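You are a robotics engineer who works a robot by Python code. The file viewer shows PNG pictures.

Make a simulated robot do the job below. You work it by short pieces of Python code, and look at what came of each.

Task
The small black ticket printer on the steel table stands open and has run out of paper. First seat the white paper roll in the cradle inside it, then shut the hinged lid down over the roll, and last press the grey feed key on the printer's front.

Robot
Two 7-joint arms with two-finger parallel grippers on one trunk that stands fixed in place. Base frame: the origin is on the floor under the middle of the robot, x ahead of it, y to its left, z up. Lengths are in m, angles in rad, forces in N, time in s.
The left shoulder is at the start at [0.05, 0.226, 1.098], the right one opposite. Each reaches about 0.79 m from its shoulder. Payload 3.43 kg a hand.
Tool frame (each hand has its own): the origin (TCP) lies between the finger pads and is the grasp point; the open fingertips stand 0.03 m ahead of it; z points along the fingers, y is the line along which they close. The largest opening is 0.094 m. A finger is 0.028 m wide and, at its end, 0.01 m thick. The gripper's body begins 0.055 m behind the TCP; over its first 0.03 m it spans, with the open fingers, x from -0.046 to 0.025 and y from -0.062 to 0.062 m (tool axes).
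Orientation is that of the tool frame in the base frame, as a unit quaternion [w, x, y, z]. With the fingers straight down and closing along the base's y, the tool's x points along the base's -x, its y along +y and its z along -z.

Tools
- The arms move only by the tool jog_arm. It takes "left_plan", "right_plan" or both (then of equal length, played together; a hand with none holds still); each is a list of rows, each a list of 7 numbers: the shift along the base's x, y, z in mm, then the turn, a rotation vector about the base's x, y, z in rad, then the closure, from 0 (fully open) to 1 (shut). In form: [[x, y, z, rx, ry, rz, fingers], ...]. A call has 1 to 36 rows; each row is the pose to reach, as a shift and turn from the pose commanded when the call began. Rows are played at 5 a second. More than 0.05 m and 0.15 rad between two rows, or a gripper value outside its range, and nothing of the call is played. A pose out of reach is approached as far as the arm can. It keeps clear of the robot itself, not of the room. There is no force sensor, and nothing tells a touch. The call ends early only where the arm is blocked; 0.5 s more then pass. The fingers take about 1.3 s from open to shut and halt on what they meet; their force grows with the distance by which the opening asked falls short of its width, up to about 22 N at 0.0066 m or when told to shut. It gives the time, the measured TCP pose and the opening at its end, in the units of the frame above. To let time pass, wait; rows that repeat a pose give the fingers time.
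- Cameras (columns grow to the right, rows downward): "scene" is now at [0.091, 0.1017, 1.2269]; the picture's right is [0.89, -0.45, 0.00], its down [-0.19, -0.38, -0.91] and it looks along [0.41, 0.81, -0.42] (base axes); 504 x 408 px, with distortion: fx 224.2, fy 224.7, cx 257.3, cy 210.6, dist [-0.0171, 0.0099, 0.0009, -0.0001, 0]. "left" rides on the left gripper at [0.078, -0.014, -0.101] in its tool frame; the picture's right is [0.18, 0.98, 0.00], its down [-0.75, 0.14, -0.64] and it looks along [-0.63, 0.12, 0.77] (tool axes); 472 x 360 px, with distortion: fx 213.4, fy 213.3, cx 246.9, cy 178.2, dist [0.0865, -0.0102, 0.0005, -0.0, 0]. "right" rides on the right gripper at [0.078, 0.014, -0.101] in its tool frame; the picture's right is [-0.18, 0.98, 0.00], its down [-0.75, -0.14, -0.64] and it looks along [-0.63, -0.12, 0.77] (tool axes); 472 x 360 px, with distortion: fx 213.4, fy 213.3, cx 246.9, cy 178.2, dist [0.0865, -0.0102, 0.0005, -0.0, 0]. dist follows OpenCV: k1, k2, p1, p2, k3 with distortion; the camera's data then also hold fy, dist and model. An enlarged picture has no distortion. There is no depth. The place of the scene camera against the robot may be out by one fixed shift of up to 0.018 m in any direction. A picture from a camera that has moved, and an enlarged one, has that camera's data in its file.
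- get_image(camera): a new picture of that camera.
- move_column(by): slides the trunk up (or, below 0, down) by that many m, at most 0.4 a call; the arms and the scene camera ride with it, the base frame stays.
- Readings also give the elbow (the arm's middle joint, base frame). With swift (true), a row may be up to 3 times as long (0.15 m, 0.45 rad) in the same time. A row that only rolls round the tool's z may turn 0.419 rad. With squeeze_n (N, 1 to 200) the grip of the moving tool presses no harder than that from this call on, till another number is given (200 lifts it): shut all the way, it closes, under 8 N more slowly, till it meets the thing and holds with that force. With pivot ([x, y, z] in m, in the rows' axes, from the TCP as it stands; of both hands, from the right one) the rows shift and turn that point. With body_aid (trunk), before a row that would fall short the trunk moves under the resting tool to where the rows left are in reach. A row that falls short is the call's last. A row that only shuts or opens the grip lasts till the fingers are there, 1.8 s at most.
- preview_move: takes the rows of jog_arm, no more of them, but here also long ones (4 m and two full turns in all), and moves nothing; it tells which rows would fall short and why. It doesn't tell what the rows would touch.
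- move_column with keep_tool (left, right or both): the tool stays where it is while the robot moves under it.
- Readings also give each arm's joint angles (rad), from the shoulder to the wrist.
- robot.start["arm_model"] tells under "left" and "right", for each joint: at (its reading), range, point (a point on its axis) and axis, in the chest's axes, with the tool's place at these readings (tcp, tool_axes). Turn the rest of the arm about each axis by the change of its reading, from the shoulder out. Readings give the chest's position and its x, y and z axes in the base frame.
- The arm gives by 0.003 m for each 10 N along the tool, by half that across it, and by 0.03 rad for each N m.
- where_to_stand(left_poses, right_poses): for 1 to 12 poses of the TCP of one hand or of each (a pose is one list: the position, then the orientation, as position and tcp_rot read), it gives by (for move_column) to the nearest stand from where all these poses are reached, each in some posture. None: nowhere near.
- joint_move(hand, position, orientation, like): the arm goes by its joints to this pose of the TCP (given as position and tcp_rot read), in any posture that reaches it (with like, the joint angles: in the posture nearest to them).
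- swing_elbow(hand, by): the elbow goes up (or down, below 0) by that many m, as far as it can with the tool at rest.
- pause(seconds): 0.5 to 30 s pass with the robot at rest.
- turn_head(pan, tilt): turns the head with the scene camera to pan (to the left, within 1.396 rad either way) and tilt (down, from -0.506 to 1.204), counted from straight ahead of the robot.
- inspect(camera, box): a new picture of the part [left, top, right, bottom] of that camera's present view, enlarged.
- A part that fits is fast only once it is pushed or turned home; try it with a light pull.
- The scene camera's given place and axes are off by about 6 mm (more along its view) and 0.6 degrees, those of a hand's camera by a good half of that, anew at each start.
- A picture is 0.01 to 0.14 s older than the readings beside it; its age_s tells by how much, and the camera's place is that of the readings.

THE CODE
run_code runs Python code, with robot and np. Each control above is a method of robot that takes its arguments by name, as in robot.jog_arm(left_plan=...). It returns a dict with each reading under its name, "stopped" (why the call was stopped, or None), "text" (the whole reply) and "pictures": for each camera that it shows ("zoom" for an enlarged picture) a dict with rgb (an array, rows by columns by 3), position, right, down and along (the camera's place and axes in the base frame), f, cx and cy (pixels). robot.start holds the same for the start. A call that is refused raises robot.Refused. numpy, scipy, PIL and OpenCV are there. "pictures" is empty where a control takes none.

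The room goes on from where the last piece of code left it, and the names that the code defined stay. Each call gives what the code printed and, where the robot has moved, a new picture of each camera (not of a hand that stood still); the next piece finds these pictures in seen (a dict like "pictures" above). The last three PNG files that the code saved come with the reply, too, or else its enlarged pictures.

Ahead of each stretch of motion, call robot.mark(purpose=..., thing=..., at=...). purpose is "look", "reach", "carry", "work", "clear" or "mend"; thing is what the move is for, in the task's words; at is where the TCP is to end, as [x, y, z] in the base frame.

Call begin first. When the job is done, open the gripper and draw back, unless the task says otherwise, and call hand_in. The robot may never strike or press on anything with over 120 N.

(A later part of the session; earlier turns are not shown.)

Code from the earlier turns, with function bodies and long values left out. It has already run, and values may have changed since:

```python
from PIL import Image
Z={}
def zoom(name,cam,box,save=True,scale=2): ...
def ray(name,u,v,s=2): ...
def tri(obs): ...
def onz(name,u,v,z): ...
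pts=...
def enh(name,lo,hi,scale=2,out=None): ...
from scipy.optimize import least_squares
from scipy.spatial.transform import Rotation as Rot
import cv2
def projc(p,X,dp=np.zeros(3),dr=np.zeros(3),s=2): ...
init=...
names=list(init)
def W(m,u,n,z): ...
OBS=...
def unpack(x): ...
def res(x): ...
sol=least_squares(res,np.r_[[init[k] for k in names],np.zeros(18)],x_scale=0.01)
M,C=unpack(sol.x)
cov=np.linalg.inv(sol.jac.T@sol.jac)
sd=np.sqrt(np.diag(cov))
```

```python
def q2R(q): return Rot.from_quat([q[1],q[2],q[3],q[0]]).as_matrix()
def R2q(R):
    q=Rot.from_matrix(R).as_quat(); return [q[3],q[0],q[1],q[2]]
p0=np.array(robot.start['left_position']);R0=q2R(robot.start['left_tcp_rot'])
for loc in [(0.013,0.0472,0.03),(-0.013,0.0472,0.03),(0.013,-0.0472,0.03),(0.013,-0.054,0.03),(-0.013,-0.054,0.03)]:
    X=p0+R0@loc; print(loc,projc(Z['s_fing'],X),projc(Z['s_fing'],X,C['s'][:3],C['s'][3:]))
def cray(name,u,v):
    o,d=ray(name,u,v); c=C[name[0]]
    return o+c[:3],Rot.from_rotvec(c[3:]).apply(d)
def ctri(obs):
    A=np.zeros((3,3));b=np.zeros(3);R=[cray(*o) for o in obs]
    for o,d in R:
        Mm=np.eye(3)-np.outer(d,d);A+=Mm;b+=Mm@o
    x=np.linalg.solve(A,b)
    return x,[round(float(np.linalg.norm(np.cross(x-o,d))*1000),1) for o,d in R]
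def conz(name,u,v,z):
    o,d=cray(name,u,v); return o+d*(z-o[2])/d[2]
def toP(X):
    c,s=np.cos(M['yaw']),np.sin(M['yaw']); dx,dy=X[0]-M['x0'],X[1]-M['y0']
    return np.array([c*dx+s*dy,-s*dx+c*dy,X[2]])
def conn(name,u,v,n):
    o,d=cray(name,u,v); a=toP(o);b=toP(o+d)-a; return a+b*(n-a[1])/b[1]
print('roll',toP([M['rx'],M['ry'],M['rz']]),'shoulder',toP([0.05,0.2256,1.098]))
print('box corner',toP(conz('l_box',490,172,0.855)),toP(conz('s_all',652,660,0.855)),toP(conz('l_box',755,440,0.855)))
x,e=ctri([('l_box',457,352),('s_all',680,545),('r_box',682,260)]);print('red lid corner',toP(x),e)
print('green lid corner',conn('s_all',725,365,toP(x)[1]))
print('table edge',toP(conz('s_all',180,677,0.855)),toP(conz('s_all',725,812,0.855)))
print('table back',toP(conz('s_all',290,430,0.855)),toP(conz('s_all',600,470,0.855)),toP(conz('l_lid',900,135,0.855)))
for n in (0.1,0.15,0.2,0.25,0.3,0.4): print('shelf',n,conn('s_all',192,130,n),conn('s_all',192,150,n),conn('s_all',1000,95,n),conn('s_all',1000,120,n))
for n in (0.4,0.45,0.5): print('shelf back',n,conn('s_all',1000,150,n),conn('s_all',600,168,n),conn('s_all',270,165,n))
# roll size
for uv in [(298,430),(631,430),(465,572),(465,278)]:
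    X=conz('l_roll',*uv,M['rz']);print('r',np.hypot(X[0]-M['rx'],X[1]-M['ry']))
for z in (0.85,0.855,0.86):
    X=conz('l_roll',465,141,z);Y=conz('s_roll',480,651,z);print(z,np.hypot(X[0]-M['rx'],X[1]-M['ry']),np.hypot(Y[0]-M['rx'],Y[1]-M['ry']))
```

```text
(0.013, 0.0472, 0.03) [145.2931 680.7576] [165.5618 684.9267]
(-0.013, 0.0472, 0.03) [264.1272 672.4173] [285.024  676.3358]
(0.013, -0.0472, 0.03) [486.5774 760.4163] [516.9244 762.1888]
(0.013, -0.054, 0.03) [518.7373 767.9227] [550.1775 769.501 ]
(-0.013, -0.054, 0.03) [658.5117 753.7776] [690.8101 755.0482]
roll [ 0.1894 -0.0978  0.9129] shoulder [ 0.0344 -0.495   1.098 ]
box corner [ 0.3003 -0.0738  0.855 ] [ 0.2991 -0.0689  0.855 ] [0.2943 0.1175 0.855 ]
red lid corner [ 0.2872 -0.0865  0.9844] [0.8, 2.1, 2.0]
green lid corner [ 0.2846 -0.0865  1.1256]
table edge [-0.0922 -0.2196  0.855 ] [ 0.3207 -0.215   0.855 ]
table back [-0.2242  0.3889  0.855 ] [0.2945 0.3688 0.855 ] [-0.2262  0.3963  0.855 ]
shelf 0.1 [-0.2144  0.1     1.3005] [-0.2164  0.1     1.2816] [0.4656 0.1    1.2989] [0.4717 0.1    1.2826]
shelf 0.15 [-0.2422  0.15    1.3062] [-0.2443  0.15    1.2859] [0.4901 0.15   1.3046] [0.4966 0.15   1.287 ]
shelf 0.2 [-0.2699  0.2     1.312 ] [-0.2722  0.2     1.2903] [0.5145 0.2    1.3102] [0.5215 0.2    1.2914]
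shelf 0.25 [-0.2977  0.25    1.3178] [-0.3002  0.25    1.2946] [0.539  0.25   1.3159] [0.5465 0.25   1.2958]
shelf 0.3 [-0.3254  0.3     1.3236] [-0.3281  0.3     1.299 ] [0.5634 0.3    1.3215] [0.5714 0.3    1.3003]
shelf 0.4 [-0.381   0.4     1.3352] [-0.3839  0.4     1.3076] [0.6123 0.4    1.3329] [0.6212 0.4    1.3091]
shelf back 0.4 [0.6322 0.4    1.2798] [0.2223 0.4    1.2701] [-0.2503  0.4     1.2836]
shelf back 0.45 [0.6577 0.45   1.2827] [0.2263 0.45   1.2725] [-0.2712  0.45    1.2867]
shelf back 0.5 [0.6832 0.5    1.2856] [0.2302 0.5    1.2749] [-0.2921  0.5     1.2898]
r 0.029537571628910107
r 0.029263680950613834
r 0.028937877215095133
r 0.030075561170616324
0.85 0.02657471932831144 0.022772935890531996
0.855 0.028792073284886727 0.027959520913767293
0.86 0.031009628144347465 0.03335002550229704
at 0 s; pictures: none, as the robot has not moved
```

```python
AM=robot.start['arm_model']
def fk(q,side='left',chest=np.array([0.0007,0.0002,1.0979]),all=False):
    a=AM[side]; Rr=np.eye(3); t=np.zeros(3); ptsl=[]
    for i in range(7):
        ax=np.array(a['axis'][i]);ax=ax/np.linalg.norm(ax); p=np.array(a['point'][i])
        ptsl.append(Rr@p+t+chest)
        Ri=Rot.from_rotvec(ax*(q[i]-a['at'][i])).as_matrix()
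        t=Rr@(p-Ri@p)+t; Rr=Rr@Ri
    pos=Rr@np.array(a['tcp'])+t+chest; Rt=Rr@np.array(a['tool_axes']).T
    return (pos,Rt,np.array(ptsl)) if all else (pos,Rt)
qL=np.array(robot.start['left_joint angles'])
for e in np.linspace(0.035,1.0,8):
    q=qL.copy();q[3]=e;_,_,pp=fk(q,all=True);print(round(e,2),np.linalg.norm(pp[5]-pp[1]))
U=np.array([np.cos(M['yaw']),np.sin(M['yaw']),0]);N=np.array([-np.sin(M['yaw']),np.cos(M['yaw']),0]);ZZ=np.array([0,0,1.])
BP=np.c_[U,N,ZZ]
def Wp(u,n,z): return W(M,u,n,z)
def ori(zdir,xhint):
    z=BP@np.array(zdir,float);z/=np.linalg.norm(z);x=BP@np.array(xhint,float);x-=z*(x@z);x/=np.linalg.norm(x)
    return np.c_[x,np.cross(z,x),z]
for t in (0,5,10,15,20,25,30):
    tt=np.radians(t)
    out=[]
    for nm,xh in (('camnear',(0,-1,0)),('camfar',(0,1,0)),('camleft',(-1,0,0)),('camright',(1,0,0))):
        Rr=ori((0,np.sin(tt),-np.cos(tt)),xh)
        r=robot.where_to_stand(left_poses=[list(Wp(0,0.135,0.92))+R2q(Rr)])
        out.append((nm,r.get('by'),r['text'][:60]))
    print(t,out)
```

```text
0.04 0.5984385562217289
0.17 0.5990520236703251
0.31 0.5968211900101501
0.45 0.591756658613776
0.59 0.5838825021825682
0.72 0.5732361495039737
0.86 0.5598682095267115
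1.0 0.5438422338035522
0 [('camnear', None, 'by: None'), ('camfar', None, 'by: None'), ('camleft', None, 'by: None'), ('camright', None, 'by: None')]
5 [('camnear', None, 'by: None'), ('camfar', None, 'by: None'), ('camleft', None, 'by: None'), ('camright', None, 'by: None')]
10 [('camnear', None, 'by: None'), ('camfar', None, 'by: None'), ('camleft', None, 'by: None'), ('camright', None, 'by: None')]
15 [('camnear', None, 'by: None'), ('camfar', None, 'by: None'), ('camleft', None, 'by: None'), ('camright', None, 'by: None')]
20 [('camnear', 0.0, 'by: 0.0'), ('camfar', 0.0, 'by: 0.0'), ('camleft', 0.0, 'by: 0.0'), ('camright', 0.0, 'by: 0.0')]
25 [('camnear', 0.0, 'by: 0.0'), ('camfar', 0.0, 'by: 0.0'), ('camleft', 0.0, 'by: 0.0'), ('camright', 0.0, 'by: 0.0')]
30 [('camnear', 0.0, 'by: 0.0'), ('camfar', 0.0, 'by: 0.0'), ('camleft', 0.0, 'by: 0.0'), ('camright', 0.0, 'by: 0.0')]
at 0 s; pictures: scene
```

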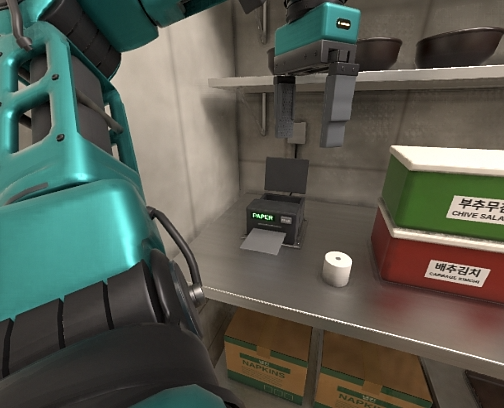

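```python
zoom('s_body','scene',[225,0,385,110],save=False)
im=Image.fromarray(Z['s_body']['rgb']).resize((1008,816),Image.LANCZOS); a=np.array(im)
def drawbox(a,name,p,Rr,lo,hi,col=(255,255,0)):
    cc=C[name[0]]
    cs=[np.array([x,y,z]) for x in (lo[0],hi[0]) for y in (lo[1],hi[1]) for z in (lo[2],hi[2])]
    uv=[projc(Z[name],p+Rr@c,cc[:3],cc[3:]) for c in cs]
    for i in range(8):
        for j in range(i):
            if bin(i^j).count('1')==1: cv2.line(a,tuple(int(v) for v in uv[i]),tuple(int(v) for v in uv[j]),col,1,cv2.LINE_AA)
drawbox(a,'s_body',p0,R0,(-0.046,-0.062,-0.085),(0.025,0.062,-0.055))
cc=C['s'];uv=projc(Z['s_body'],Z['l_pr']['position'],cc[:3],cc[3:]);print(uv);cv2.circle(a,tuple(int(v) for v in uv),6,(255,0,0),2)
Image.fromarray(a).save('body.png')
```

```text
s_body 3.12 times; it has an f, cx and cy of its own {'position': [0.091, 0.1017, 1.2269], 'right': [0.8937, -0.4487, 0.0], 'down': [-0.1901, -0.3786, -0.9058], 'along': [0.4065, 0.8095, -0.4237], 'f': 700.0, 'cx': 101.7, 'cy': 664.3, 'age_s': 0.054, 'rgb': (408, 504, 3)}
[210.5012  65.5306]
at 0 s; pictures: body.png
```

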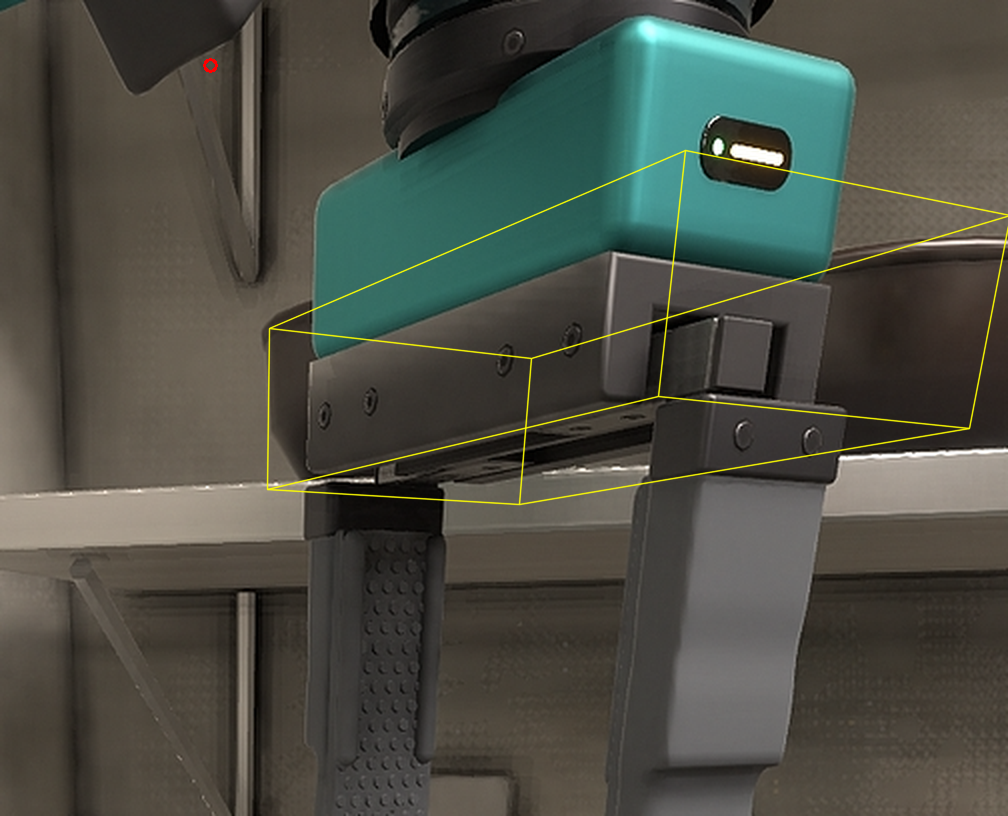

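```python
from scipy.spatial.transform import Slerp
from scipy.interpolate import CubicSpline, PchipInterpolator
def tz(name,u,v,zl):  # point on the plane tool z = zl at start
    X=conz(name,u,v,p0[2]-zl); return R0.T@(X-p0)
def ty(name,u,v,ax,val):
    o,d=cray(name,u,v); o=R0.T@(o-p0); d=R0.T@d; return o+d*(val-o[ax])/d[ax]
print('body',[ty('s_body',*uv,0,0.024) for uv in [(611,252),(604,393),(308,362),(307,472),(650,22),(322,190)]], ty('s_body',830,285,0,-0.024))
print('finger',[ty('s_fing',*uv,0,0.014) for uv in [(520,742),(545,752),(590,540),(615,520),(660,135),(595,133),(680,18),(604,33)]])
print('block rear edge',[conn('s_well',*uv,n) for uv in [(140,403),(765,476)] for n in (0.07,0.075,0.08)])
print('block rear edge L',[conn('l_well',*uv,n) for uv in [(500,185),(800,52)] for n in (0.07,0.075,0.08)])
cmd={'p':p0.copy(),'R':R0.copy(),'g':0.0}
def rows_for(wps,step=0.03,astep=0.12,ease=True,start=None):
    """wps: list of (pos,R,grip); smooth path through them, from the commanded pose"""
    st=start or cmd
    Ps=np.array([st['p']]+[w[0] for w in wps]);Rs=[st['R']]+[w[1] for w in wps];Gs=np.array([st['g']]+[w[2] for w in wps])
    L=[0]
    for i in range(1,len(Ps)):
        L.append(L[-1]+max(np.linalg.norm(Ps[i]-Ps[i-1])/step,Rot.from_matrix(Rs[i]@Rs[i-1].T).magnitude()/astep,0.3))
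    L=np.array(L); sp=PchipInterpolator(L,Ps); sl=Slerp(L,Rot.from_matrix(np.array(Rs)))
    n=int(np.ceil(L[-1]))+(2 if ease else 0)
    w=np.ones(n)
    if ease and n>=5: w[0]=0.45;w[1]=0.85;w[-1]=0.35;w[-2]=0.7
    s=np.clip(np.cumsum(w)/w.sum()*L[-1],0,L[-1])
    return [(sp(t),sl(t).as_matrix(),float(np.interp(t,L,Gs))) for t in s]
def torows(poses,start=None):
    st=start or cmd
    return [[float(x) for x in (p-st['p'])*1000]+[float(x) for x in Rot.from_matrix(Rr@st['R'].T).as_rotvec()]+[float(g)] for p,Rr,g in poses]
def tilt(t,xh=(0,1,0),yaw=0):
    tt=np.radians(t);Rr=ori((0,np.sin(tt),-np.cos(tt)),xh if t<80 else (0,0,1))
    return Rot.from_rotvec([0,0,np.radians(yaw)]).as_matrix()@Rr
Rlook=tilt(42); plook=Wp(0.16,-0.075,1.15)
poses=rows_for([(plook,Rlook,0)],step=0.035,astep=0.14)
rows=torows(poses);print(len(rows),rows[-1])
r=robot.preview_move(left_plan=rows);print(r['text'],r.keys())
```

```text
body [array([ 0.024 , -0.0466, -0.0763]), array([ 0.024 , -0.0482, -0.0575]), array([ 0.024 ,  0.0468, -0.0766]), array([ 0.024 ,  0.0462, -0.0566]), array([ 0.024 , -0.0503, -0.1029]), array([ 0.024 ,  0.0428, -0.1047])] [-0.024  -0.0466 -0.0765]
finger [array([ 0.014 , -0.0485,  0.027 ]), array([ 0.014 , -0.0537,  0.0276]), array([ 0.014 , -0.0575,  0.0004]), array([ 0.014 , -0.0615, -0.0022]), array([ 0.014 , -0.061 , -0.0444]), array([ 0.014 , -0.0499, -0.0458]), array([ 0.014 , -0.0619, -0.0559]), array([ 0.014 , -0.0495, -0.0562])]
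block rear edge [array([-0.0689,  0.07  ,  0.9639]), array([-0.0706,  0.075 ,  0.9618]), array([-0.0724,  0.08  ,  0.9597]), array([0.0678, 0.07  , 0.9643]), array([0.0672, 0.075 , 0.9622]), array([0.0665, 0.08  , 0.9601])]
block rear edge L [array([-0.0212,  0.07  ,  0.9676]), array([-0.0224,  0.075 ,  0.9628]), array([-0.0236,  0.08  ,  0.9581]), array([-0.0618,  0.07  ,  0.967 ]), array([-0.0635,  0.075 ,  0.9623]), array([-0.0653,  0.08  ,  0.9575])]
20 [143.77053790179068, 68.63717933517671, -60.100000000000044, 0.8546026979521719, 0.3540270246832834, -2.226316143093023, 0.0]
every row is in reach dict_keys(['stopped', 'text', 'every row is in reach', 'pictures'])
at 0 s; pictures: scene
```

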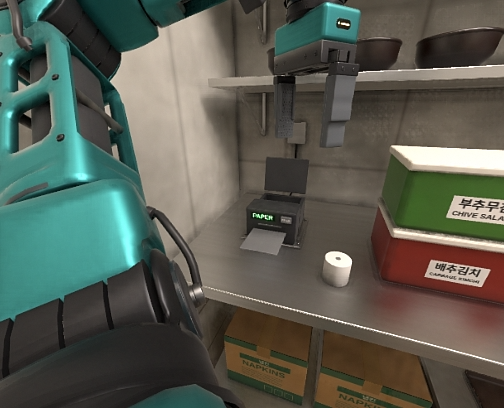

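```python
def go(poses,**kw):
    global last
    rows=torows(poses)
    r=robot.jog_arm(left_plan=rows,**kw); last=r
    pm=np.array(r['left_position']);Rm=q2R(r['left_tcp_rot'])
    if r['stopped'] is None:
        cmd.update(p=poses[-1][0].copy(),R=poses[-1][1].copy(),g=poses[-1][2])
    else: print('STOPPED',r['stopped'])
    print(r['text'])
    print('tcpP',toP(pm),'err mm',(BP.T@(pm-poses[-1][0]))*1000,'ang',Rot.from_matrix(Rm@poses[-1][1].T).as_rotvec(),'elbowP',toP(r['left_elbow']))
    return r
robot.mark(purpose='reach',thing='white paper roll',at=[float(v) for v in plook])
r=go(poses)
```

```text
time: 4.4
left_position: [0.4355, 0.4338, 1.1503]
left_tcp_rot: [-0.141, 0.862, 0.357, 0.331]
left_gripper_width: 0.0944
left_joint angles: [-0.131, 2.112, 0.471, 1.934, 1.466, -1.475, -1.794]
left_elbow: [0.0873, 0.4793, 1.2592]
right_position: [0.2823, 0.0224, 1.2479]
right_tcp_rot: [0.0, -0.001, 1.0, 0.0]
right_gripper_width: 0.094
right_joint angles: [2.285, 0.105, -1.22, 1.408, -0.86, 2.011, -1.541]
right_elbow: [0.2756, -0.2401, 1.3063]
left joints allow a turn about the tool's z of: [1.222, -4.712]
trunk travel left (down, up): [-0.125, 0.142]
chest position: [0.0007, 0.0002, 1.0979]
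chest axes: [[1.0, 0.0, 0.0], [0.0, 1.0, -0.0001], [0.0, 0.0001, 1.0]]
head pan, tilt: [1.105, 0.438]
tcpP [ 0.1598 -0.0752  1.1503] err mm [-0.165  -0.2176  0.3   ] ang [0.0069 0.0026 0.0024] elbowP [-0.1186 -0.2892  1.2592]
at 4 s; pictures: scene, left
```

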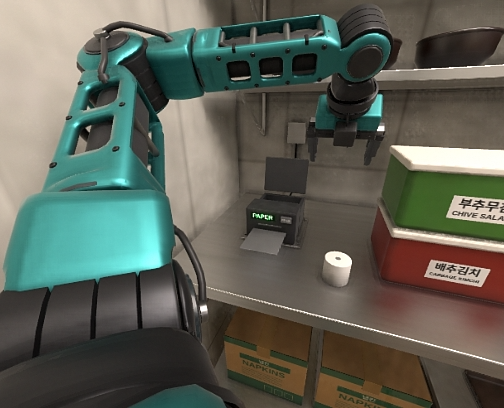

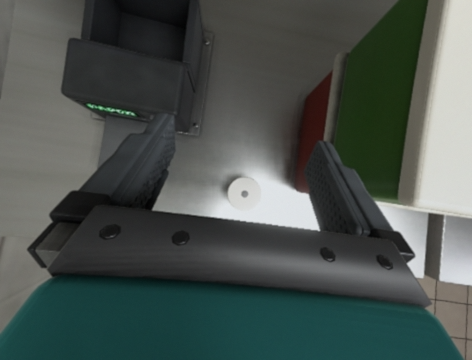

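```python
zoom('l2_well','left',[55,0,225,135],save=False); enh('l2_well',10,130)
zoom('l2_roll','left',[210,165,280,220])
zoom('s2_hand','scene',[285,60,410,175])
```

```text
l2_well 2.77 times; it has an f, cx and cy of its own {'position': [0.4199, 0.4357, 1.2756], 'right': [0.7932, -0.5972, 0.1192], 'down': [-0.5983, -0.8008, -0.0299], 'along': [0.1133, -0.0476, -0.9925], 'f': 591.3, 'cx': 515.8, 'cy': 470.3, 'age_s': 0.051, 'rgb': (357, 472, 3)}
l2_roll 6.51 times; it has an f, cx and cy of its own {'position': [0.4199, 0.4357, 1.2756], 'right': [0.7932, -0.5972, 0.1192], 'down': [-0.5983, -0.8008, -0.0299], 'along': [0.1133, -0.0476, -0.9925], 'f': 1388.8, 'cx': 248.3, 'cy': 85.7, 'age_s': 0.051, 'rgb': (357, 472, 3)}
s2_hand 3.51 times; it has an f, cx and cy of its own {'position': [0.0911, 0.1017, 1.2268], 'right': [0.8935, -0.4491, 0.0], 'down': [-0.1903, -0.3787, -0.9058], 'along': [0.4068, 0.8093, -0.4238], 'f': 787.7, 'cx': -67.5, 'cy': 533.2, 'age_s': 0.033, 'rgb': (408, 504, 3)}
at 4 s; pictures: l2_well_e.png, l2_roll.png, s2_hand.png
```

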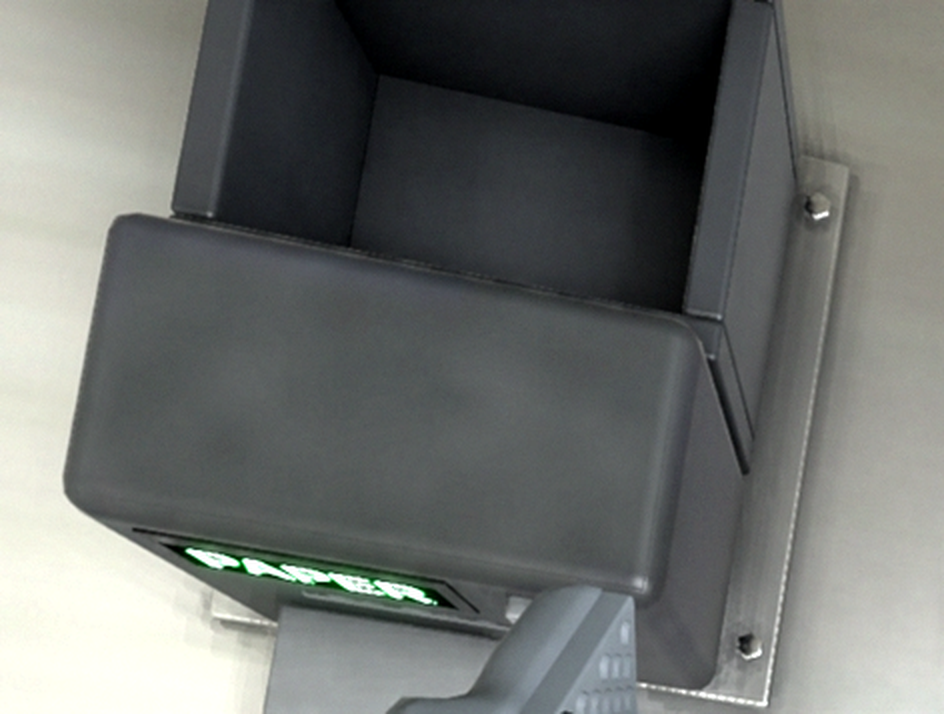

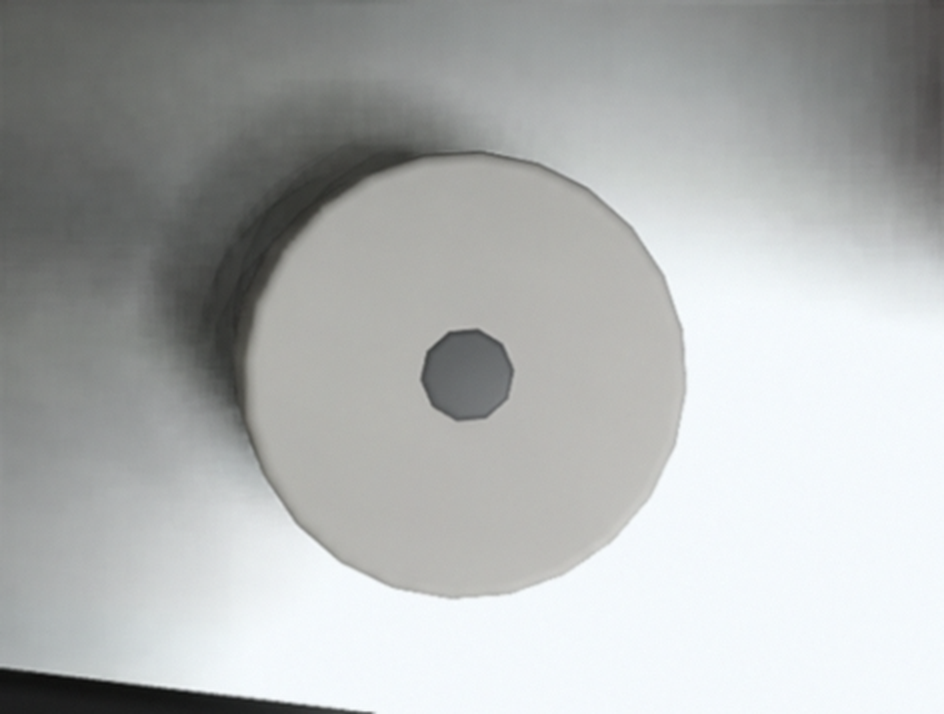

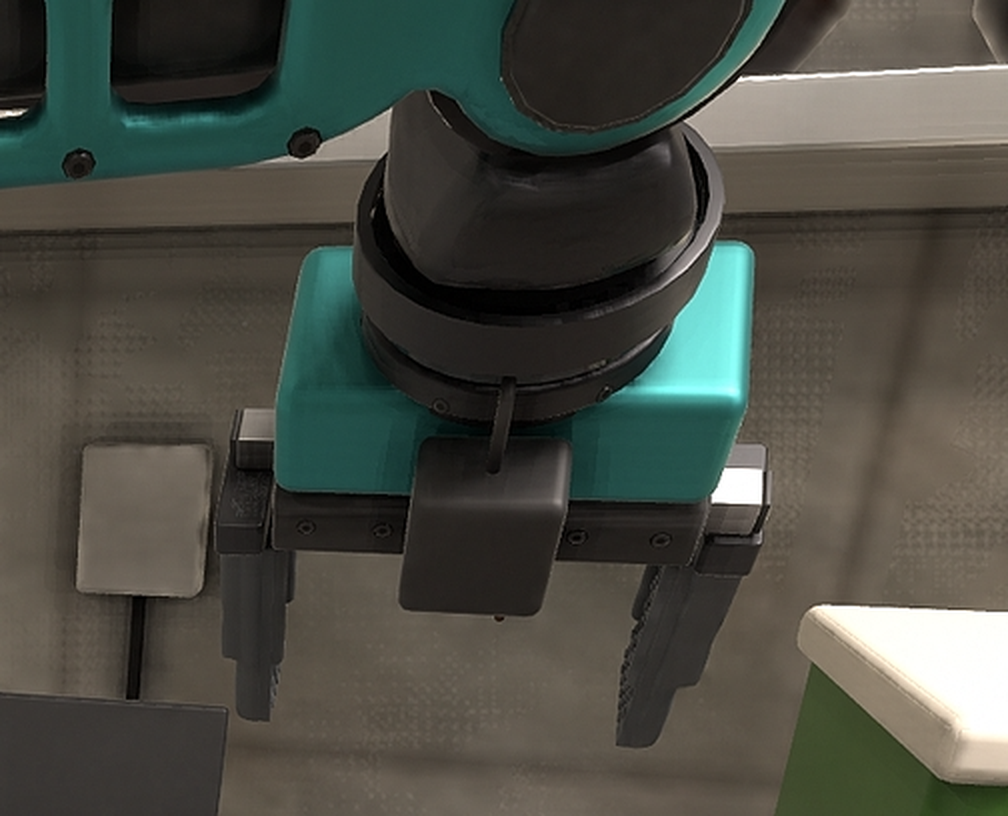

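```python
init2=dict(M); init2.update(nwf=0.087)
names=list(init2)
OBS2=OBS+[
(lambda m:np.array([m['rx'],m['ry'],m['rz']]),[('l2_roll',467,375)]),
(lambda m:W(m,-m['ww'],m['nwb'],m['zf']),[('l2_well',379,75)]),
(lambda m:W(m,m['wp'],m['Lp'],m['zp']),[('l2_well',850,164)]),
(lambda m:W(m,m['wp'],0,m['zp']),[('l2_well',768,705)]),
(lambda m:W(m,-m['wp'],0,m['zp']),[('l2_well',211,618)]),
(lambda m:W(m,-m['wt'],m['nt1'],m['zt']),[('l2_well',281,606)]),
(lambda m:W(m,m['ww'],m['nwf'],m['zw']),[('l2_well',685,313)]),
(lambda m:W(m,m['wb'],m['nwf'],m['zw']),[('l2_well',724,320)]),
(lambda m:W(m,-m['ww'],m['nwf'],m['zw']),[('l2_well',215,218)]),
(lambda m:W(m,-m['wb'],m['nwf'],m['zw']),[('l2_well',172,211)]),
]
VIEWS=['l','l2']
def unpack(x):
    m=dict(zip(names,x[:len(names)])); c=x[len(names):].reshape(-1,6)
    d={'s':c[0],'L':c[1],'r':c[2]}
    for i,v in enumerate(VIEWS): d['v'+v]=c[3+i]
    return m,d
def corr(nm,c):
    if nm[0]=='s': return c['s']
    if nm[0]=='r': return c['r']
    p=Z[nm];B=np.c_[p['right'],p['down'],p['along']]
    return np.r_[B@c['L'][:3],B@c['L'][3:]]+c.get('v'+nm.split('_')[0],np.zeros(6))
def res(x):
    m,c=unpack(x); r=[]
    for f,obs in OBS2:
        X=f(m)
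        for nm,u,v in obs:
            cc=corr(nm,c)
            r+=list((projc(Z[nm],X,cc[:3],cc[3:])-[u,v])/2.0)
    r+=list(c['s'][:3]/0.009)+list(c['s'][3:]/0.007)
    for k in 'Lr': r+=list(c[k][:3]/0.002)+list(c[k][3:]/0.004)
    for v in VIEWS: r+=list(c['v'+v][:3]/0.0005)+list(c['v'+v][3:]/0.002)
    return np.array(r)
def fit():
    global M,C,U,N,BP,sol
    sol=least_squares(res,np.r_[[init2[k] for k in names],np.zeros(6*(3+len(VIEWS)))],x_scale=0.01)
    M,C=unpack(sol.x)
    sd=np.sqrt(np.diag(np.linalg.inv(sol.jac.T@sol.jac)))
    print({k:(round(float(M[k]),4),round(float(s),4)) for k,s in zip(names,sd)}); print(C); print(np.round(sol.fun,1))
    U=np.array([np.cos(M['yaw']),np.sin(M['yaw']),0]);N=np.array([-np.sin(M['yaw']),np.cos(M['yaw']),0]);BP=np.c_[U,N,ZZ]
fit()
def cray(name,u,v):
    o,d=ray(name,u,v); c=corr(name,C)
    return o+c[:3],Rot.from_rotvec(c[3:]).apply(d)
print('roll',toP([M['rx'],M['ry'],M['rz']]))
for uv in [(245,375),(686,372),(470,152),(460,598)]:
    X=conz('l2_roll',*uv,M['rz']);print('r',np.hypot(X[0]-M['rx'],X[1]-M['ry']))
for z in (0.85,0.855,0.86):
    X=conz('l_roll',465,141,z);Y=conz('s_roll',480,651,z);print(z,np.hypot(X[0]-M['rx'],X[1]-M['ry']),np.hypot(Y[0]-M['rx'],Y[1]-M['ry']))
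print('block rear',[conn('l2_well',400,262,n) for n in (0.07,0.075,0.08)],[conn('s_well',450,440,n) for n in (0.07,0.075,0.08)],[conn('l_well',500,185,n) for n in (0.07,0.075,0.08)])
```

```text
{'x0': (0.3769, 0.0013), 'y0': (0.604, 0.0024), 'yaw': (-0.7852, 0.0034), 'wt': (0.0495, 0.0005), 'nt0': (-0.1111, 0.0012), 'nt1': (-0.0023, 0.0007), 'zt': (0.8945, 0.0037), 'wp': (0.0927, 0.0008), 'zp': (0.8529, 0.004), 'Lp': (0.2004, 0.002), 'ws': (0.0352, 0.0004), 'zs': (0.9113, 0.0036), 'ww': (0.0637, 0.0006), 'nwb': (0.1885, 0.0019), 'zw': (0.9323, 0.0034), 'wb': (0.075, 0.0007), 'nb': (0.2012, 0.002), 'zf': (0.8646, 0.0039), 'wl': (0.0753, 0.0007), 'nl0': (0.1949, 0.0024), 'zl0': (0.9468, 0.0034), 'nl1': (0.2163, 0.0028), 'zl1': (1.0619, 0.0026), 'rx': (0.4427, 0.0013), 'ry': (0.3986, 0.0009), 'rz': (0.9071, 0.0035), 'ku0': (0.0335, 0.0005), 'ku1': (0.0632, 0.0007), 'kn': (-0.0072, 0.0012), 'kz0': (0.9289, 0.0034), 'kz1': (0.9461, 0.0033), 'du0': (-0.0554, 0.0007), 'du1': (0.0147, 0.0005), 'dz0': (0.9285, 0.0035), 'dz1': (0.946, 0.0034), 'dn': (-0.0027, 0.0012), 'sn': (-0.0016, 0.001), 'nwf': (0.0925, 0.001)}
{'s': array([-0.0035,  0.0023, -0.0027,  0.0058,  0.0007,  0.0009]), 'L': array([ 0.0012,  0.0008, -0.0006,  0.0024, -0.0019, -0.0007]), 'r': array([-0.0006, -0.0009, -0.0011, -0.0032,  0.0021,  0.    ]), 'vl': array([ 0.0001,  0.0001, -0.0001, -0.0003,  0.0003,  0.0006]), 'vl2': array([-0.    , -0.    ,  0.0002,  0.0007,  0.0004, -0.0004])}
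[-0.2  0.   0.8  0.1 -0.1 -0.1  1.   0.3  0.8 -0.2  0.  -0.5 -0.6 -0.4 -0.9  0.1  0.   0.2 -0.6  0.2 -0.   0.4  0.3  0.1  0.  -0.3  0.   0.7 -0.5
  0.7 -0.  -0.5  0.2 -0.4 -0.7 -0.8 -0.2  0.1 -0.2  1.1  0.   0.  -1.4  0.6  0.9 -0.8 -0.6  0.5 -0.   0.5 -0.3  0.3  1.3 -1.4 -0.1  0.3  0.1  0.4
 -0.9 -0.1  0.7  0.1  0.4 -0.7  0.8 -0.3  0.4  0.1  0.3 -0.3  0.   0.2  0.1 -0.1  0.1 -0.1 -0.  -0.2 -0.5 -0.2 -0.4  0.1 -0.4  0.2 -0.1  0.5  0.5
  0.3 -0.1 -0.3 -0.3  0.3 -0.7  0.8  0.  -1.3  0.4 -0.1 -0.6 -0.4 -0.1  0.1  0.2  0.5 -0.1 -0.4 -0.4  0.3 -0.3  0.8  0.1  0.1  0.6  0.4 -0.3  0.6
 -0.5 -0.2 -0.3 -0.5 -0.5 -0.8  0.5  0.   0.2  0.2 -0.2 -0.2  0.2  0.3 -0.1 -0.1  0.4  0.3  0.2 -0.2]
roll [ 0.1918 -0.0988  0.9071]
r 0.029661710955911108
r 0.029537506077734598
r 0.029887682522296274
r 0.02955052863660682
0.85 0.030023161031853186 0.03009793530181608
0.855 0.03223361377528887 0.035515665401799845
0.86 0.03444411379500705 0.041036291258392574
block rear [array([0.0045, 0.07  , 0.9721]), array([-0.    ,  0.075 ,  0.9625]), array([-0.0046,  0.08  ,  0.953 ])] [array([0.0011, 0.07  , 0.9593]), array([-0.0001,  0.075 ,  0.9572]), array([-0.0013,  0.08  ,  0.9551])] [array([-0.0214,  0.07  ,  0.9635]), array([-0.0226,  0.075 ,  0.9587]), array([-0.0237,  0.08  ,  0.954 ])]
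at 4 s; pictures: none, as the robot has not moved
```

```python
rP=toP([M['rx'],M['ry'],M['rz']])
Rg=tilt(21); zt=Rg[:,2]
pg=Wp(rP[0],rP[1]-0.0057,rP[2]+0.006)
poses=rows_for([(pg-0.065*zt+np.array([0,0,0.0])+0.012*N,Rg,0),(pg,Rg,0)],step=0.028,astep=0.1)
for p,_,_ in poses: print(toP(p))
print(robot.preview_move(left_plan=torows(poses))['text'])
# whole carry, previewed ahead
pw=Wp(0,0.1455-0.0057,pg[2]+0.0146)
test=[(pg,Rg,0),(pg+[0,0,0.11],Rg,0),(pw+[0,0,0.095]-0.02*N,Rg,0),(pw,Rg,0)]
print(robot.preview_move(left_plan=torows(test))['text'])
robot.mark(purpose='reach',thing='white paper roll',at=[float(v) for v in pg])
r=go(poses)
```

```text
[ 0.1657 -0.0838  1.1388]
[ 0.1721 -0.0922  1.1176]
[ 0.1784 -0.1002  1.0925]
[ 0.1835 -0.1065  1.0673]
[ 0.1874 -0.111   1.042 ]
[ 0.19   -0.1139  1.0167]
[ 0.1915 -0.1155  0.9913]
[ 0.1918 -0.1155  0.9658]
[ 0.1921 -0.1116  0.9401]
[ 0.192  -0.107   0.9221]
[ 0.1918 -0.1045  0.9131]
every row is in reach
every row is in reach
time: 7.1
left_position: [0.4389, 0.3932, 0.9114]
left_tcp_rot: [-0.069, 0.908, 0.377, 0.168]
left_gripper_width: 0.0944
left_joint angles: [-0.667, 2.089, 0.407, 1.981, 1.431, -1.1, -1.553]
left_elbow: [0.1617, 0.4845, 1.2099]
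right_position: [0.2821, 0.0225, 1.248]
right_tcp_rot: [0.0, -0.001, 1.0, 0.0]
right_gripper_width: 0.094
right_joint angles: [2.283, 0.105, -1.22, 1.41, -0.862, 2.009, -1.541]
right_elbow: [0.2777, -0.2381, 1.3026]
left joints allow a turn about the tool's z of: [1.396, -4.538]
trunk travel left (down, up): [-0.125, 0.142]
chest position: [0.0006, 0.0003, 1.0983]
chest axes: [[1.0, 0.0, 0.0001], [0.0, 1.0, -0.0001], [-0.0001, 0.0001, 1.0]]
head pan, tilt: [1.105, 0.438]
tcpP [ 0.1929 -0.1053  0.9114] err mm [ 1.1158 -0.8043 -1.6635] ang [-0.0018 -0.0001  0.0012] elbowP [-0.0677 -0.2367  1.2099]
at 7 s; pictures: scene, left
```

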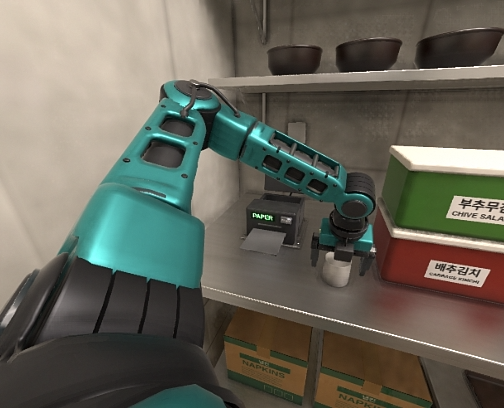

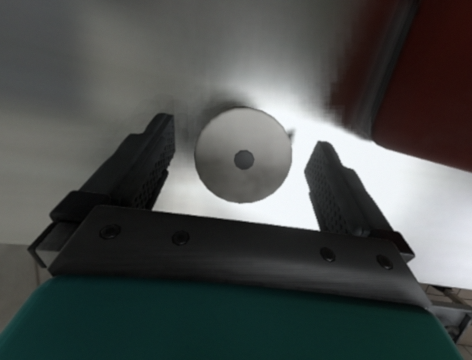

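```python
zoom('l3_roll','left',[165,90,325,215])
zoom('s3_hand','scene',[300,220,385,295])
```

```text
l3_roll 2.89 times; it has an f, cx and cy of its own {'position': [0.4543, 0.4302, 1.0336], 'right': [0.8164, -0.5737, 0.066], 'down': [-0.5606, -0.7601, 0.3287], 'along': [-0.1385, -0.3053, -0.9421], 'f': 615.8, 'cx': 241.2, 'cy': 251.0, 'age_s': 0.052, 'rgb': (357, 472, 3)}
s3_hand 5.43 times; it has an f, cx and cy of its own {'position': [0.091, 0.1018, 1.2273], 'right': [0.8935, -0.4491, 0.0001], 'down': [-0.1902, -0.3787, -0.9058], 'along': [0.4068, 0.8093, -0.4238], 'f': 1218.2, 'cx': -212.9, 'cy': -51.1, 'age_s': 0.034, 'rgb': (408, 504, 3)}
at 7 s; pictures: l3_roll.png, s3_hand.png
```

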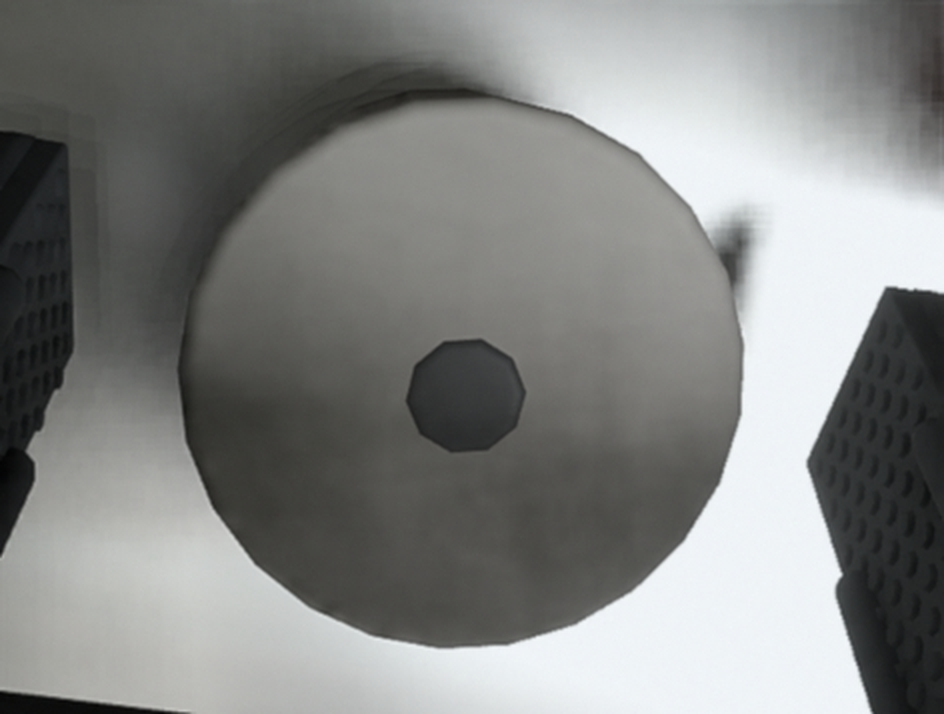

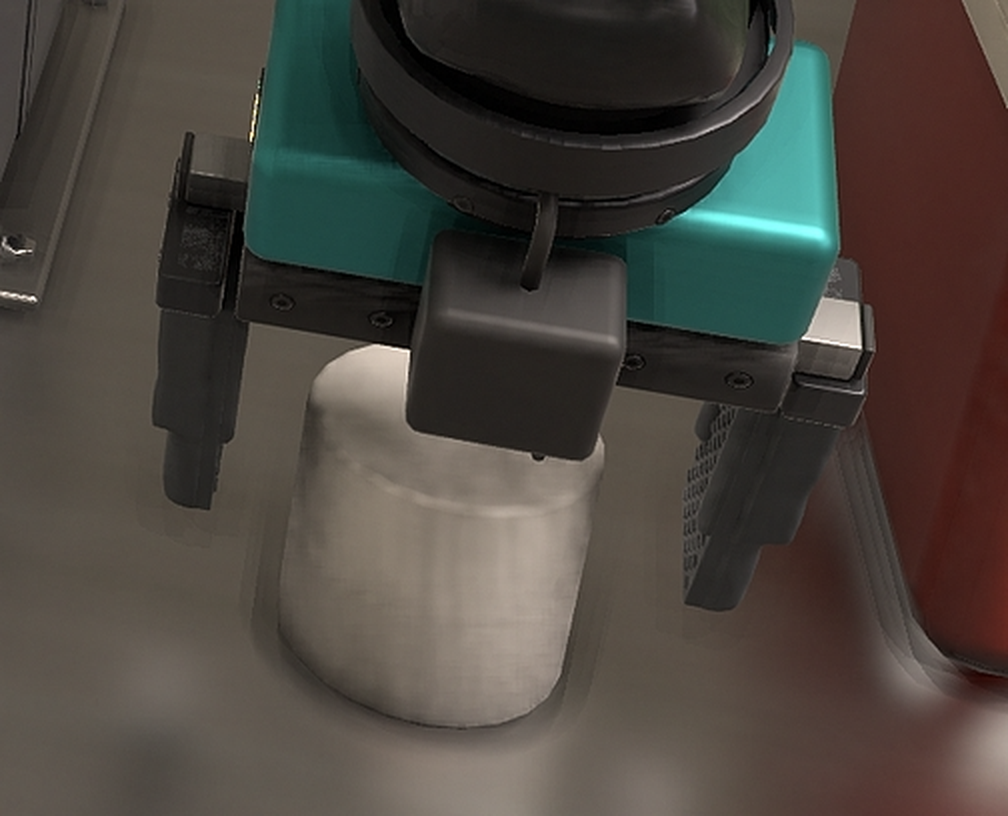

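```python
init2=dict(M); init2.update(rr=0.03,ztab=0.85); names=list(init2)
OBS2.append((lambda m:np.array([m['rx'],m['ry'],m['rz']]),[('l3_roll',466,395)]))
VIEWS=['l','l2','l3']
RIM=[('l3_roll',[(744,350),(720,484),(577,623),(442,648),(311,607),(215,513),(179,371),(690,206),(571,115)],'rz'),
     ('l2_roll',[(686,380),(470,152),(460,598),(339,560),(606,542),(636,230)],'rz'),
     ('l_roll',[(298,430),(631,430),(465,572),(465,278)],'rz'),
     ('l_roll',[(465,141)],'ztab'),('s_roll',[(480,651)],'ztab')]
res0=res
def res(x):
    m,c=unpack(x); r=[]
    for nm,uvs,zk in RIM:
        cc=corr(nm,c)
        for u,v in uvs:
            o,d=ray(nm,u,v);o=o+cc[:3];d=Rot.from_rotvec(cc[3:]).apply(d);s=(m[zk]-o[2])/d[2];X=o+d*s
            r.append((np.hypot(X[0]-m['rx'],X[1]-m['ry'])-m['rr'])/s*Z[nm]['f']*2/2.5)
    return np.r_[res0(x),r]
fit()
pm=np.array(last['left_position']);Rm=q2R(last['left_tcp_rot'])
print('roll top in tool',Rm.T@(np.array([M['rx'],M['ry'],M['rz']])-pm), 'cmd',cmd['R'].T@(np.array([M['rx'],M['ry'],M['rz']])-cmd['p']))
def tyc(name,u,v,ax,val):
    o,d=cray(name,u,v); o=Rm.T@(o-pm); d=Rm.T@d; return o+d*(val-o[ax])/d[ax]
print('tips',[tyc('l3_roll',*uv,2,0.0275) for uv in [(67,143),(73,350),(887,288),(807,462)]])
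print('small box',[tyc('s3_hand',*uv,0,-0.046) for uv in [(406,420),(592,458),(625,335),(420,305)]])
```

```text
{'x0': (0.3767, 0.001), 'y0': (0.6031, 0.0012), 'yaw': (-0.7858, 0.0033), 'wt': (0.0493, 0.0003), 'nt0': (-0.1104, 0.0008), 'nt1': (-0.0022, 0.0007), 'zt': (0.8959, 0.002), 'wp': (0.0923, 0.0004), 'zp': (0.8547, 0.0021), 'Lp': (0.1993, 0.0011), 'ws': (0.035, 0.0003), 'zs': (0.9127, 0.0021), 'ww': (0.0634, 0.0003), 'nwb': (0.1877, 0.0013), 'zw': (0.9336, 0.002), 'wb': (0.0748, 0.0004), 'nb': (0.2004, 0.0014), 'zf': (0.8661, 0.0023), 'wl': (0.075, 0.0004), 'nl0': (0.1941, 0.0019), 'zl0': (0.948, 0.0021), 'nl1': (0.2153, 0.0021), 'zl1': (1.0626, 0.0019), 'rx': (0.4422, 0.0008), 'ry': (0.3986, 0.0006), 'rz': (0.9083, 0.0019), 'ku0': (0.0333, 0.0004), 'ku1': (0.0629, 0.0005), 'kn': (-0.0067, 0.0011), 'kz0': (0.93, 0.002), 'kz1': (0.9472, 0.002), 'du0': (-0.0553, 0.0006), 'du1': (0.0146, 0.0005), 'dz0': (0.9297, 0.0021), 'dz1': (0.9471, 0.0021), 'dn': (-0.0023, 0.0012), 'sn': (-0.0014, 0.001), 'nwf': (0.0922, 0.0007), 'rr': (0.0296, 0.0002), 'ztab': (0.8514, 0.002)}
{'s': array([-0.0025,  0.0038, -0.0026,  0.0058,  0.0011,  0.0005]), 'L': array([ 0.0019,  0.0013, -0.0001,  0.0024, -0.0029, -0.0007]), 'r': array([-0.0007, -0.0006, -0.0009, -0.0024,  0.002 ,  0.0004]), 'vl': array([ 0.0001,  0.0001, -0.0002, -0.0004,  0.0006,  0.001 ]), 'vl2': array([-0.0002,  0.0001,  0.0003,  0.0012,  0.0011, -0.0007]), 'vl3': array([ 0.0001, -0.0002, -0.0001, -0.0004, -0.0002,  0.0001])}
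[-0.2  0.3  0.3 -0.7 -0.1 -0.1  1.   0.3  0.7 -0.3  0.1 -0.6 -0.6 -0.6 -0.9  0.1 -0.   0.1 -0.6  0.2 -0.2  0.2  0.3  0.   0.1 -0.5  0.   0.6 -0.6
  0.5 -0.  -0.5  0.3 -0.4 -0.8 -0.8 -0.2  0.1 -0.3  1.  -0.   0.1 -1.4  0.7  1.  -0.7 -0.7  0.5 -0.   0.6 -0.1  0.3  1.3 -1.4 -0.2  0.3  0.   0.4
 -0.9 -0.1  0.6  0.1  0.3 -0.6  0.8 -0.4  0.4  0.1  0.2 -0.3  0.   0.2  0.1 -0.1  0.1 -0.1 -0.  -0.2 -0.5 -0.2 -0.4  0.1 -0.4  0.2 -0.2  0.5 -0.1
 -0.3  0.1 -0.3 -0.3  0.3 -0.8  0.7  0.1 -1.4  0.4 -0.4 -0.8 -0.5 -0.3  0.   0.2  0.6 -0.1 -0.3 -0.1 -0.8 -0.3  0.4 -0.3  0.8  0.2  0.1  0.9  0.7
 -0.   0.6 -0.7 -0.2 -0.3 -0.3 -0.4 -0.6  0.5  0.1  0.3  0.2 -0.4 -0.2  0.3  0.5 -0.4  0.1  0.7  0.6  0.6 -0.3  0.2 -0.3 -0.2 -0.2 -0.1  0.  -0.
  0.1 -0.4 -0.3 -0.3  0.7  0.1  0.2  0.5 -0.2 -0.2 -0.1  0.1 -1.4  0.5  0.7 -0.4 -0.3  1.  -0.2  0.1]
roll top in tool [ 0.0047 -0.0015  0.0051] cmd [ 0.0033 -0.0004  0.0063]
tips [array([ 0.0141, -0.048 ,  0.0275]), array([-0.0132, -0.0481,  0.0275]), array([0.0135, 0.0475, 0.0275]), array([-0.0133,  0.0472,  0.0275])]
small box [array([-0.046 , -0.0164, -0.0663]), array([-0.046 ,  0.0149, -0.065 ]), array([-0.046 ,  0.014 , -0.1019]), array([-0.046 , -0.0181, -0.1007])]
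at 7 s; pictures: none, as the robot has not moved
```

```python
r=go([(cmd['p'].copy(),cmd['R'].copy(),1.0)])
```

```text
time: 8.5
left_position: [0.4393, 0.3937, 0.9109]
left_tcp_rot: [-0.069, 0.908, 0.377, 0.168]
left_gripper_width: 0.0592
left_joint angles: [-0.667, 2.089, 0.405, 1.979, 1.431, -1.098, -1.555]
left_elbow: [0.1617, 0.4845, 1.2099]
right_position: [0.2823, 0.0223, 1.2479]
right_tcp_rot: [0.0, -0.001, 1.0, 0.0]
right_gripper_width: 0.094
right_joint angles: [2.283, 0.105, -1.22, 1.41, -0.862, 2.009, -1.541]
right_elbow: [0.2777, -0.2381, 1.3026]
left joints allow a turn about the tool's z of: [1.396, -4.538]
trunk travel left (down, up): [-0.125, 0.142]
chest position: [0.0007, 0.0002, 1.0983]
chest axes: [[1.0, 0.0, 0.0], [0.0, 1.0, 0.0], [0.0, 0.0, 1.0]]
head pan, tilt: [1.105, 0.438]
tcpP [ 0.1924 -0.1037  0.9109] err mm [ 1.0454 -0.1672 -2.1635] ang [-0.0018 -0.0001  0.0012] elbowP [-0.068  -0.2359  1.2099]
at 9 s; pictures: scene, left
```

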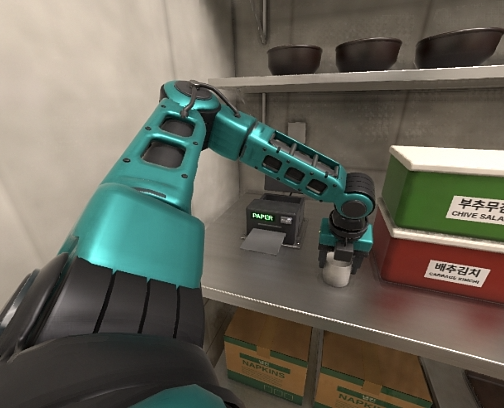

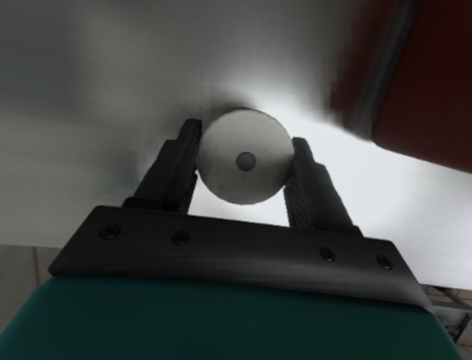

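```python
zgrasp=last['left_position'][2]
Rg=cmd['R'].copy()
pabove=Wp(0,0.136,1.005)
poses=rows_for([(Wp(0.186,-0.095,0.965),Rg,1),(Wp(0.14,-0.01,1.035),Rg,1),(Wp(0.04,0.105,1.045),Rg,1),(pabove,Rg,1)],step=0.03)
for p,_,_ in poses: print(toP(p))
print(robot.preview_move(left_plan=torows(poses))['text'])
```

```text
[ 0.1909 -0.1028  0.9274]
[ 0.1882 -0.0985  0.9524]
[ 0.1833 -0.09    0.9759]
[ 0.1749 -0.0721  0.9981]
[ 0.1633 -0.0482  1.0175]
[ 0.1492 -0.0233  1.031 ]
[ 0.1336 -0.0018  1.0364]
[0.1156 0.0205 1.0394]
[0.0959 0.0439 1.0419]
[0.0755 0.0671 1.0437]
[0.0556 0.0889 1.0447]
[0.0371 0.1078 1.0447]
[0.019  0.1229 1.0305]
[0.0063 0.1319 1.0136]
[0.    0.136 1.005]
every row is in reach
at 9 s; pictures: scene
```

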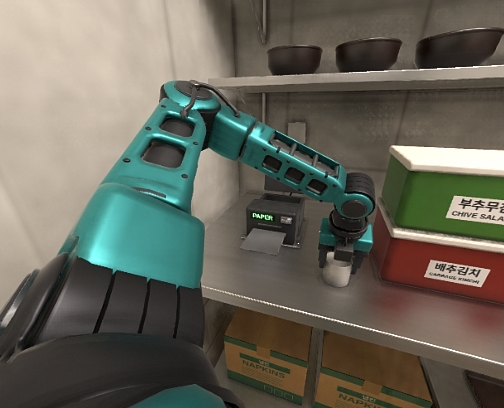

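```python
robot.mark(purpose='carry',thing='white paper roll',at=[float(v) for v in Wp(0,0.137,0.9256)])
r=go(poses)
```

```text
time: 12.0
left_position: [0.4725, 0.6988, 1.0039]
left_tcp_rot: [-0.069, 0.908, 0.377, 0.168]
left_gripper_width: 0.0592
left_joint angles: [-0.892, 2.053, 0.567, 0.731, 1.95, -1.196, -2.85]
left_elbow: [0.1773, 0.4881, 1.176]
right_position: [0.2823, 0.0223, 1.2479]
right_tcp_rot: [0.0, -0.001, 1.0, 0.0]
right_gripper_width: 0.094
right_joint angles: [2.283, 0.106, -1.22, 1.41, -0.862, 2.009, -1.541]
right_elbow: [0.2777, -0.2381, 1.3026]
left joints allow a turn about the tool's z of: [0.175, -5.934]
trunk travel left (down, up): [-0.125, 0.142]
chest position: [0.0007, 0.0003, 1.0983]
chest axes: [[1.0, 0.0, 0.0], [0.0, 1.0, -0.0001], [0.0, 0.0001, 1.0]]
head pan, tilt: [1.105, 0.438]
tcpP [0.0001 0.1354 1.0039] err mm [ 0.0681 -0.5954 -1.1   ] ang [-0.0018 -0.0001  0.0012] elbowP [-0.0595 -0.2223  1.176 ]
at 12 s; pictures: scene, left
```

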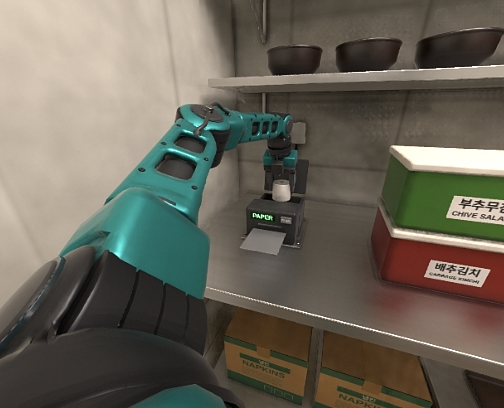

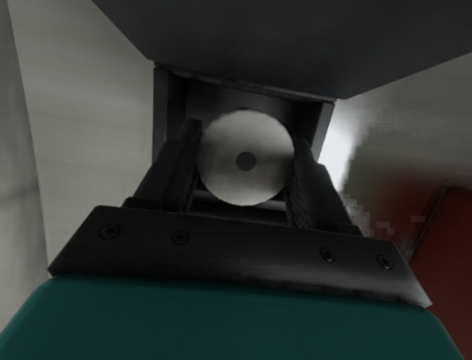

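```python
def overlay(name,segs,lo=0,hi=255,out=None):
    a=Z[name]['rgb'].astype(float); a=(np.clip((a-lo)/(hi-lo),0,1)*255).astype(np.uint8)
    a=np.array(Image.fromarray(a).resize((a.shape[1]*2,a.shape[0]*2),Image.LANCZOS)); cc=corr(name,C)
    for poly,col in segs:
        uv=projc(Z[name],np.array(poly),cc[:3],cc[3:])
        cv2.polylines(a,[np.round(uv).astype(np.int32)],False,col,1,cv2.LINE_AA)
    Image.fromarray(a).save((out or name+'_o')+'.png')
def rect(u0,u1,n0,n1,z): return [Wp(u0,n0,z),Wp(u1,n0,z),Wp(u1,n1,z),Wp(u0,n1,z),Wp(u0,n0,z)]
def model():
    return [(rect(-M['ww'],M['ww'],M['nwf'],M['nwb'],M['zw']),(255,255,0)),(rect(-M['ww'],M['ww'],M['nwf'],M['nwb'],M['zf']),(0,255,255)),
     ([Wp(-M['wl'],M['nl0'],M['zl0']),Wp(M['wl'],M['nl0'],M['zl0']),Wp(M['wl'],M['nl1'],M['zl1']),Wp(-M['wl'],M['nl1'],M['zl1']),Wp(-M['wl'],M['nl0'],M['zl0'])],(255,0,0))]
zoom('l4_well','left',[125,35,365,225],save=False); overlay('l4_well',model(),5,130)
zoom('s4_well','scene',[235,135,335,225],save=False); overlay('s4_well',model(),0,200)
```

```text
l4_well 1.93 times; it has an f, cx and cy of its own {'position': [0.4882, 0.7343, 1.1255], 'right': [0.8173, -0.5724, 0.0658], 'down': [-0.559, -0.76, 0.3316], 'along': [-0.1399, -0.3077, -0.9411], 'f': 411.6, 'cx': 239.3, 'cy': 267.2, 'age_s': 0.049, 'rgb': (357, 472, 3)}
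s4_well 4.53 times; it has an f, cx and cy of its own {'position': [0.0911, 0.1017, 1.2273], 'right': [0.8935, -0.4491, 0.0], 'down': [-0.1903, -0.3786, -0.9058], 'along': [0.4068, 0.8093, -0.4238], 'f': 1015.0, 'cx': 125.8, 'cy': 343.1, 'age_s': 0.031, 'rgb': (408, 504, 3)}
at 12 s; pictures: l4_well_o.png, s4_well_o.png
```

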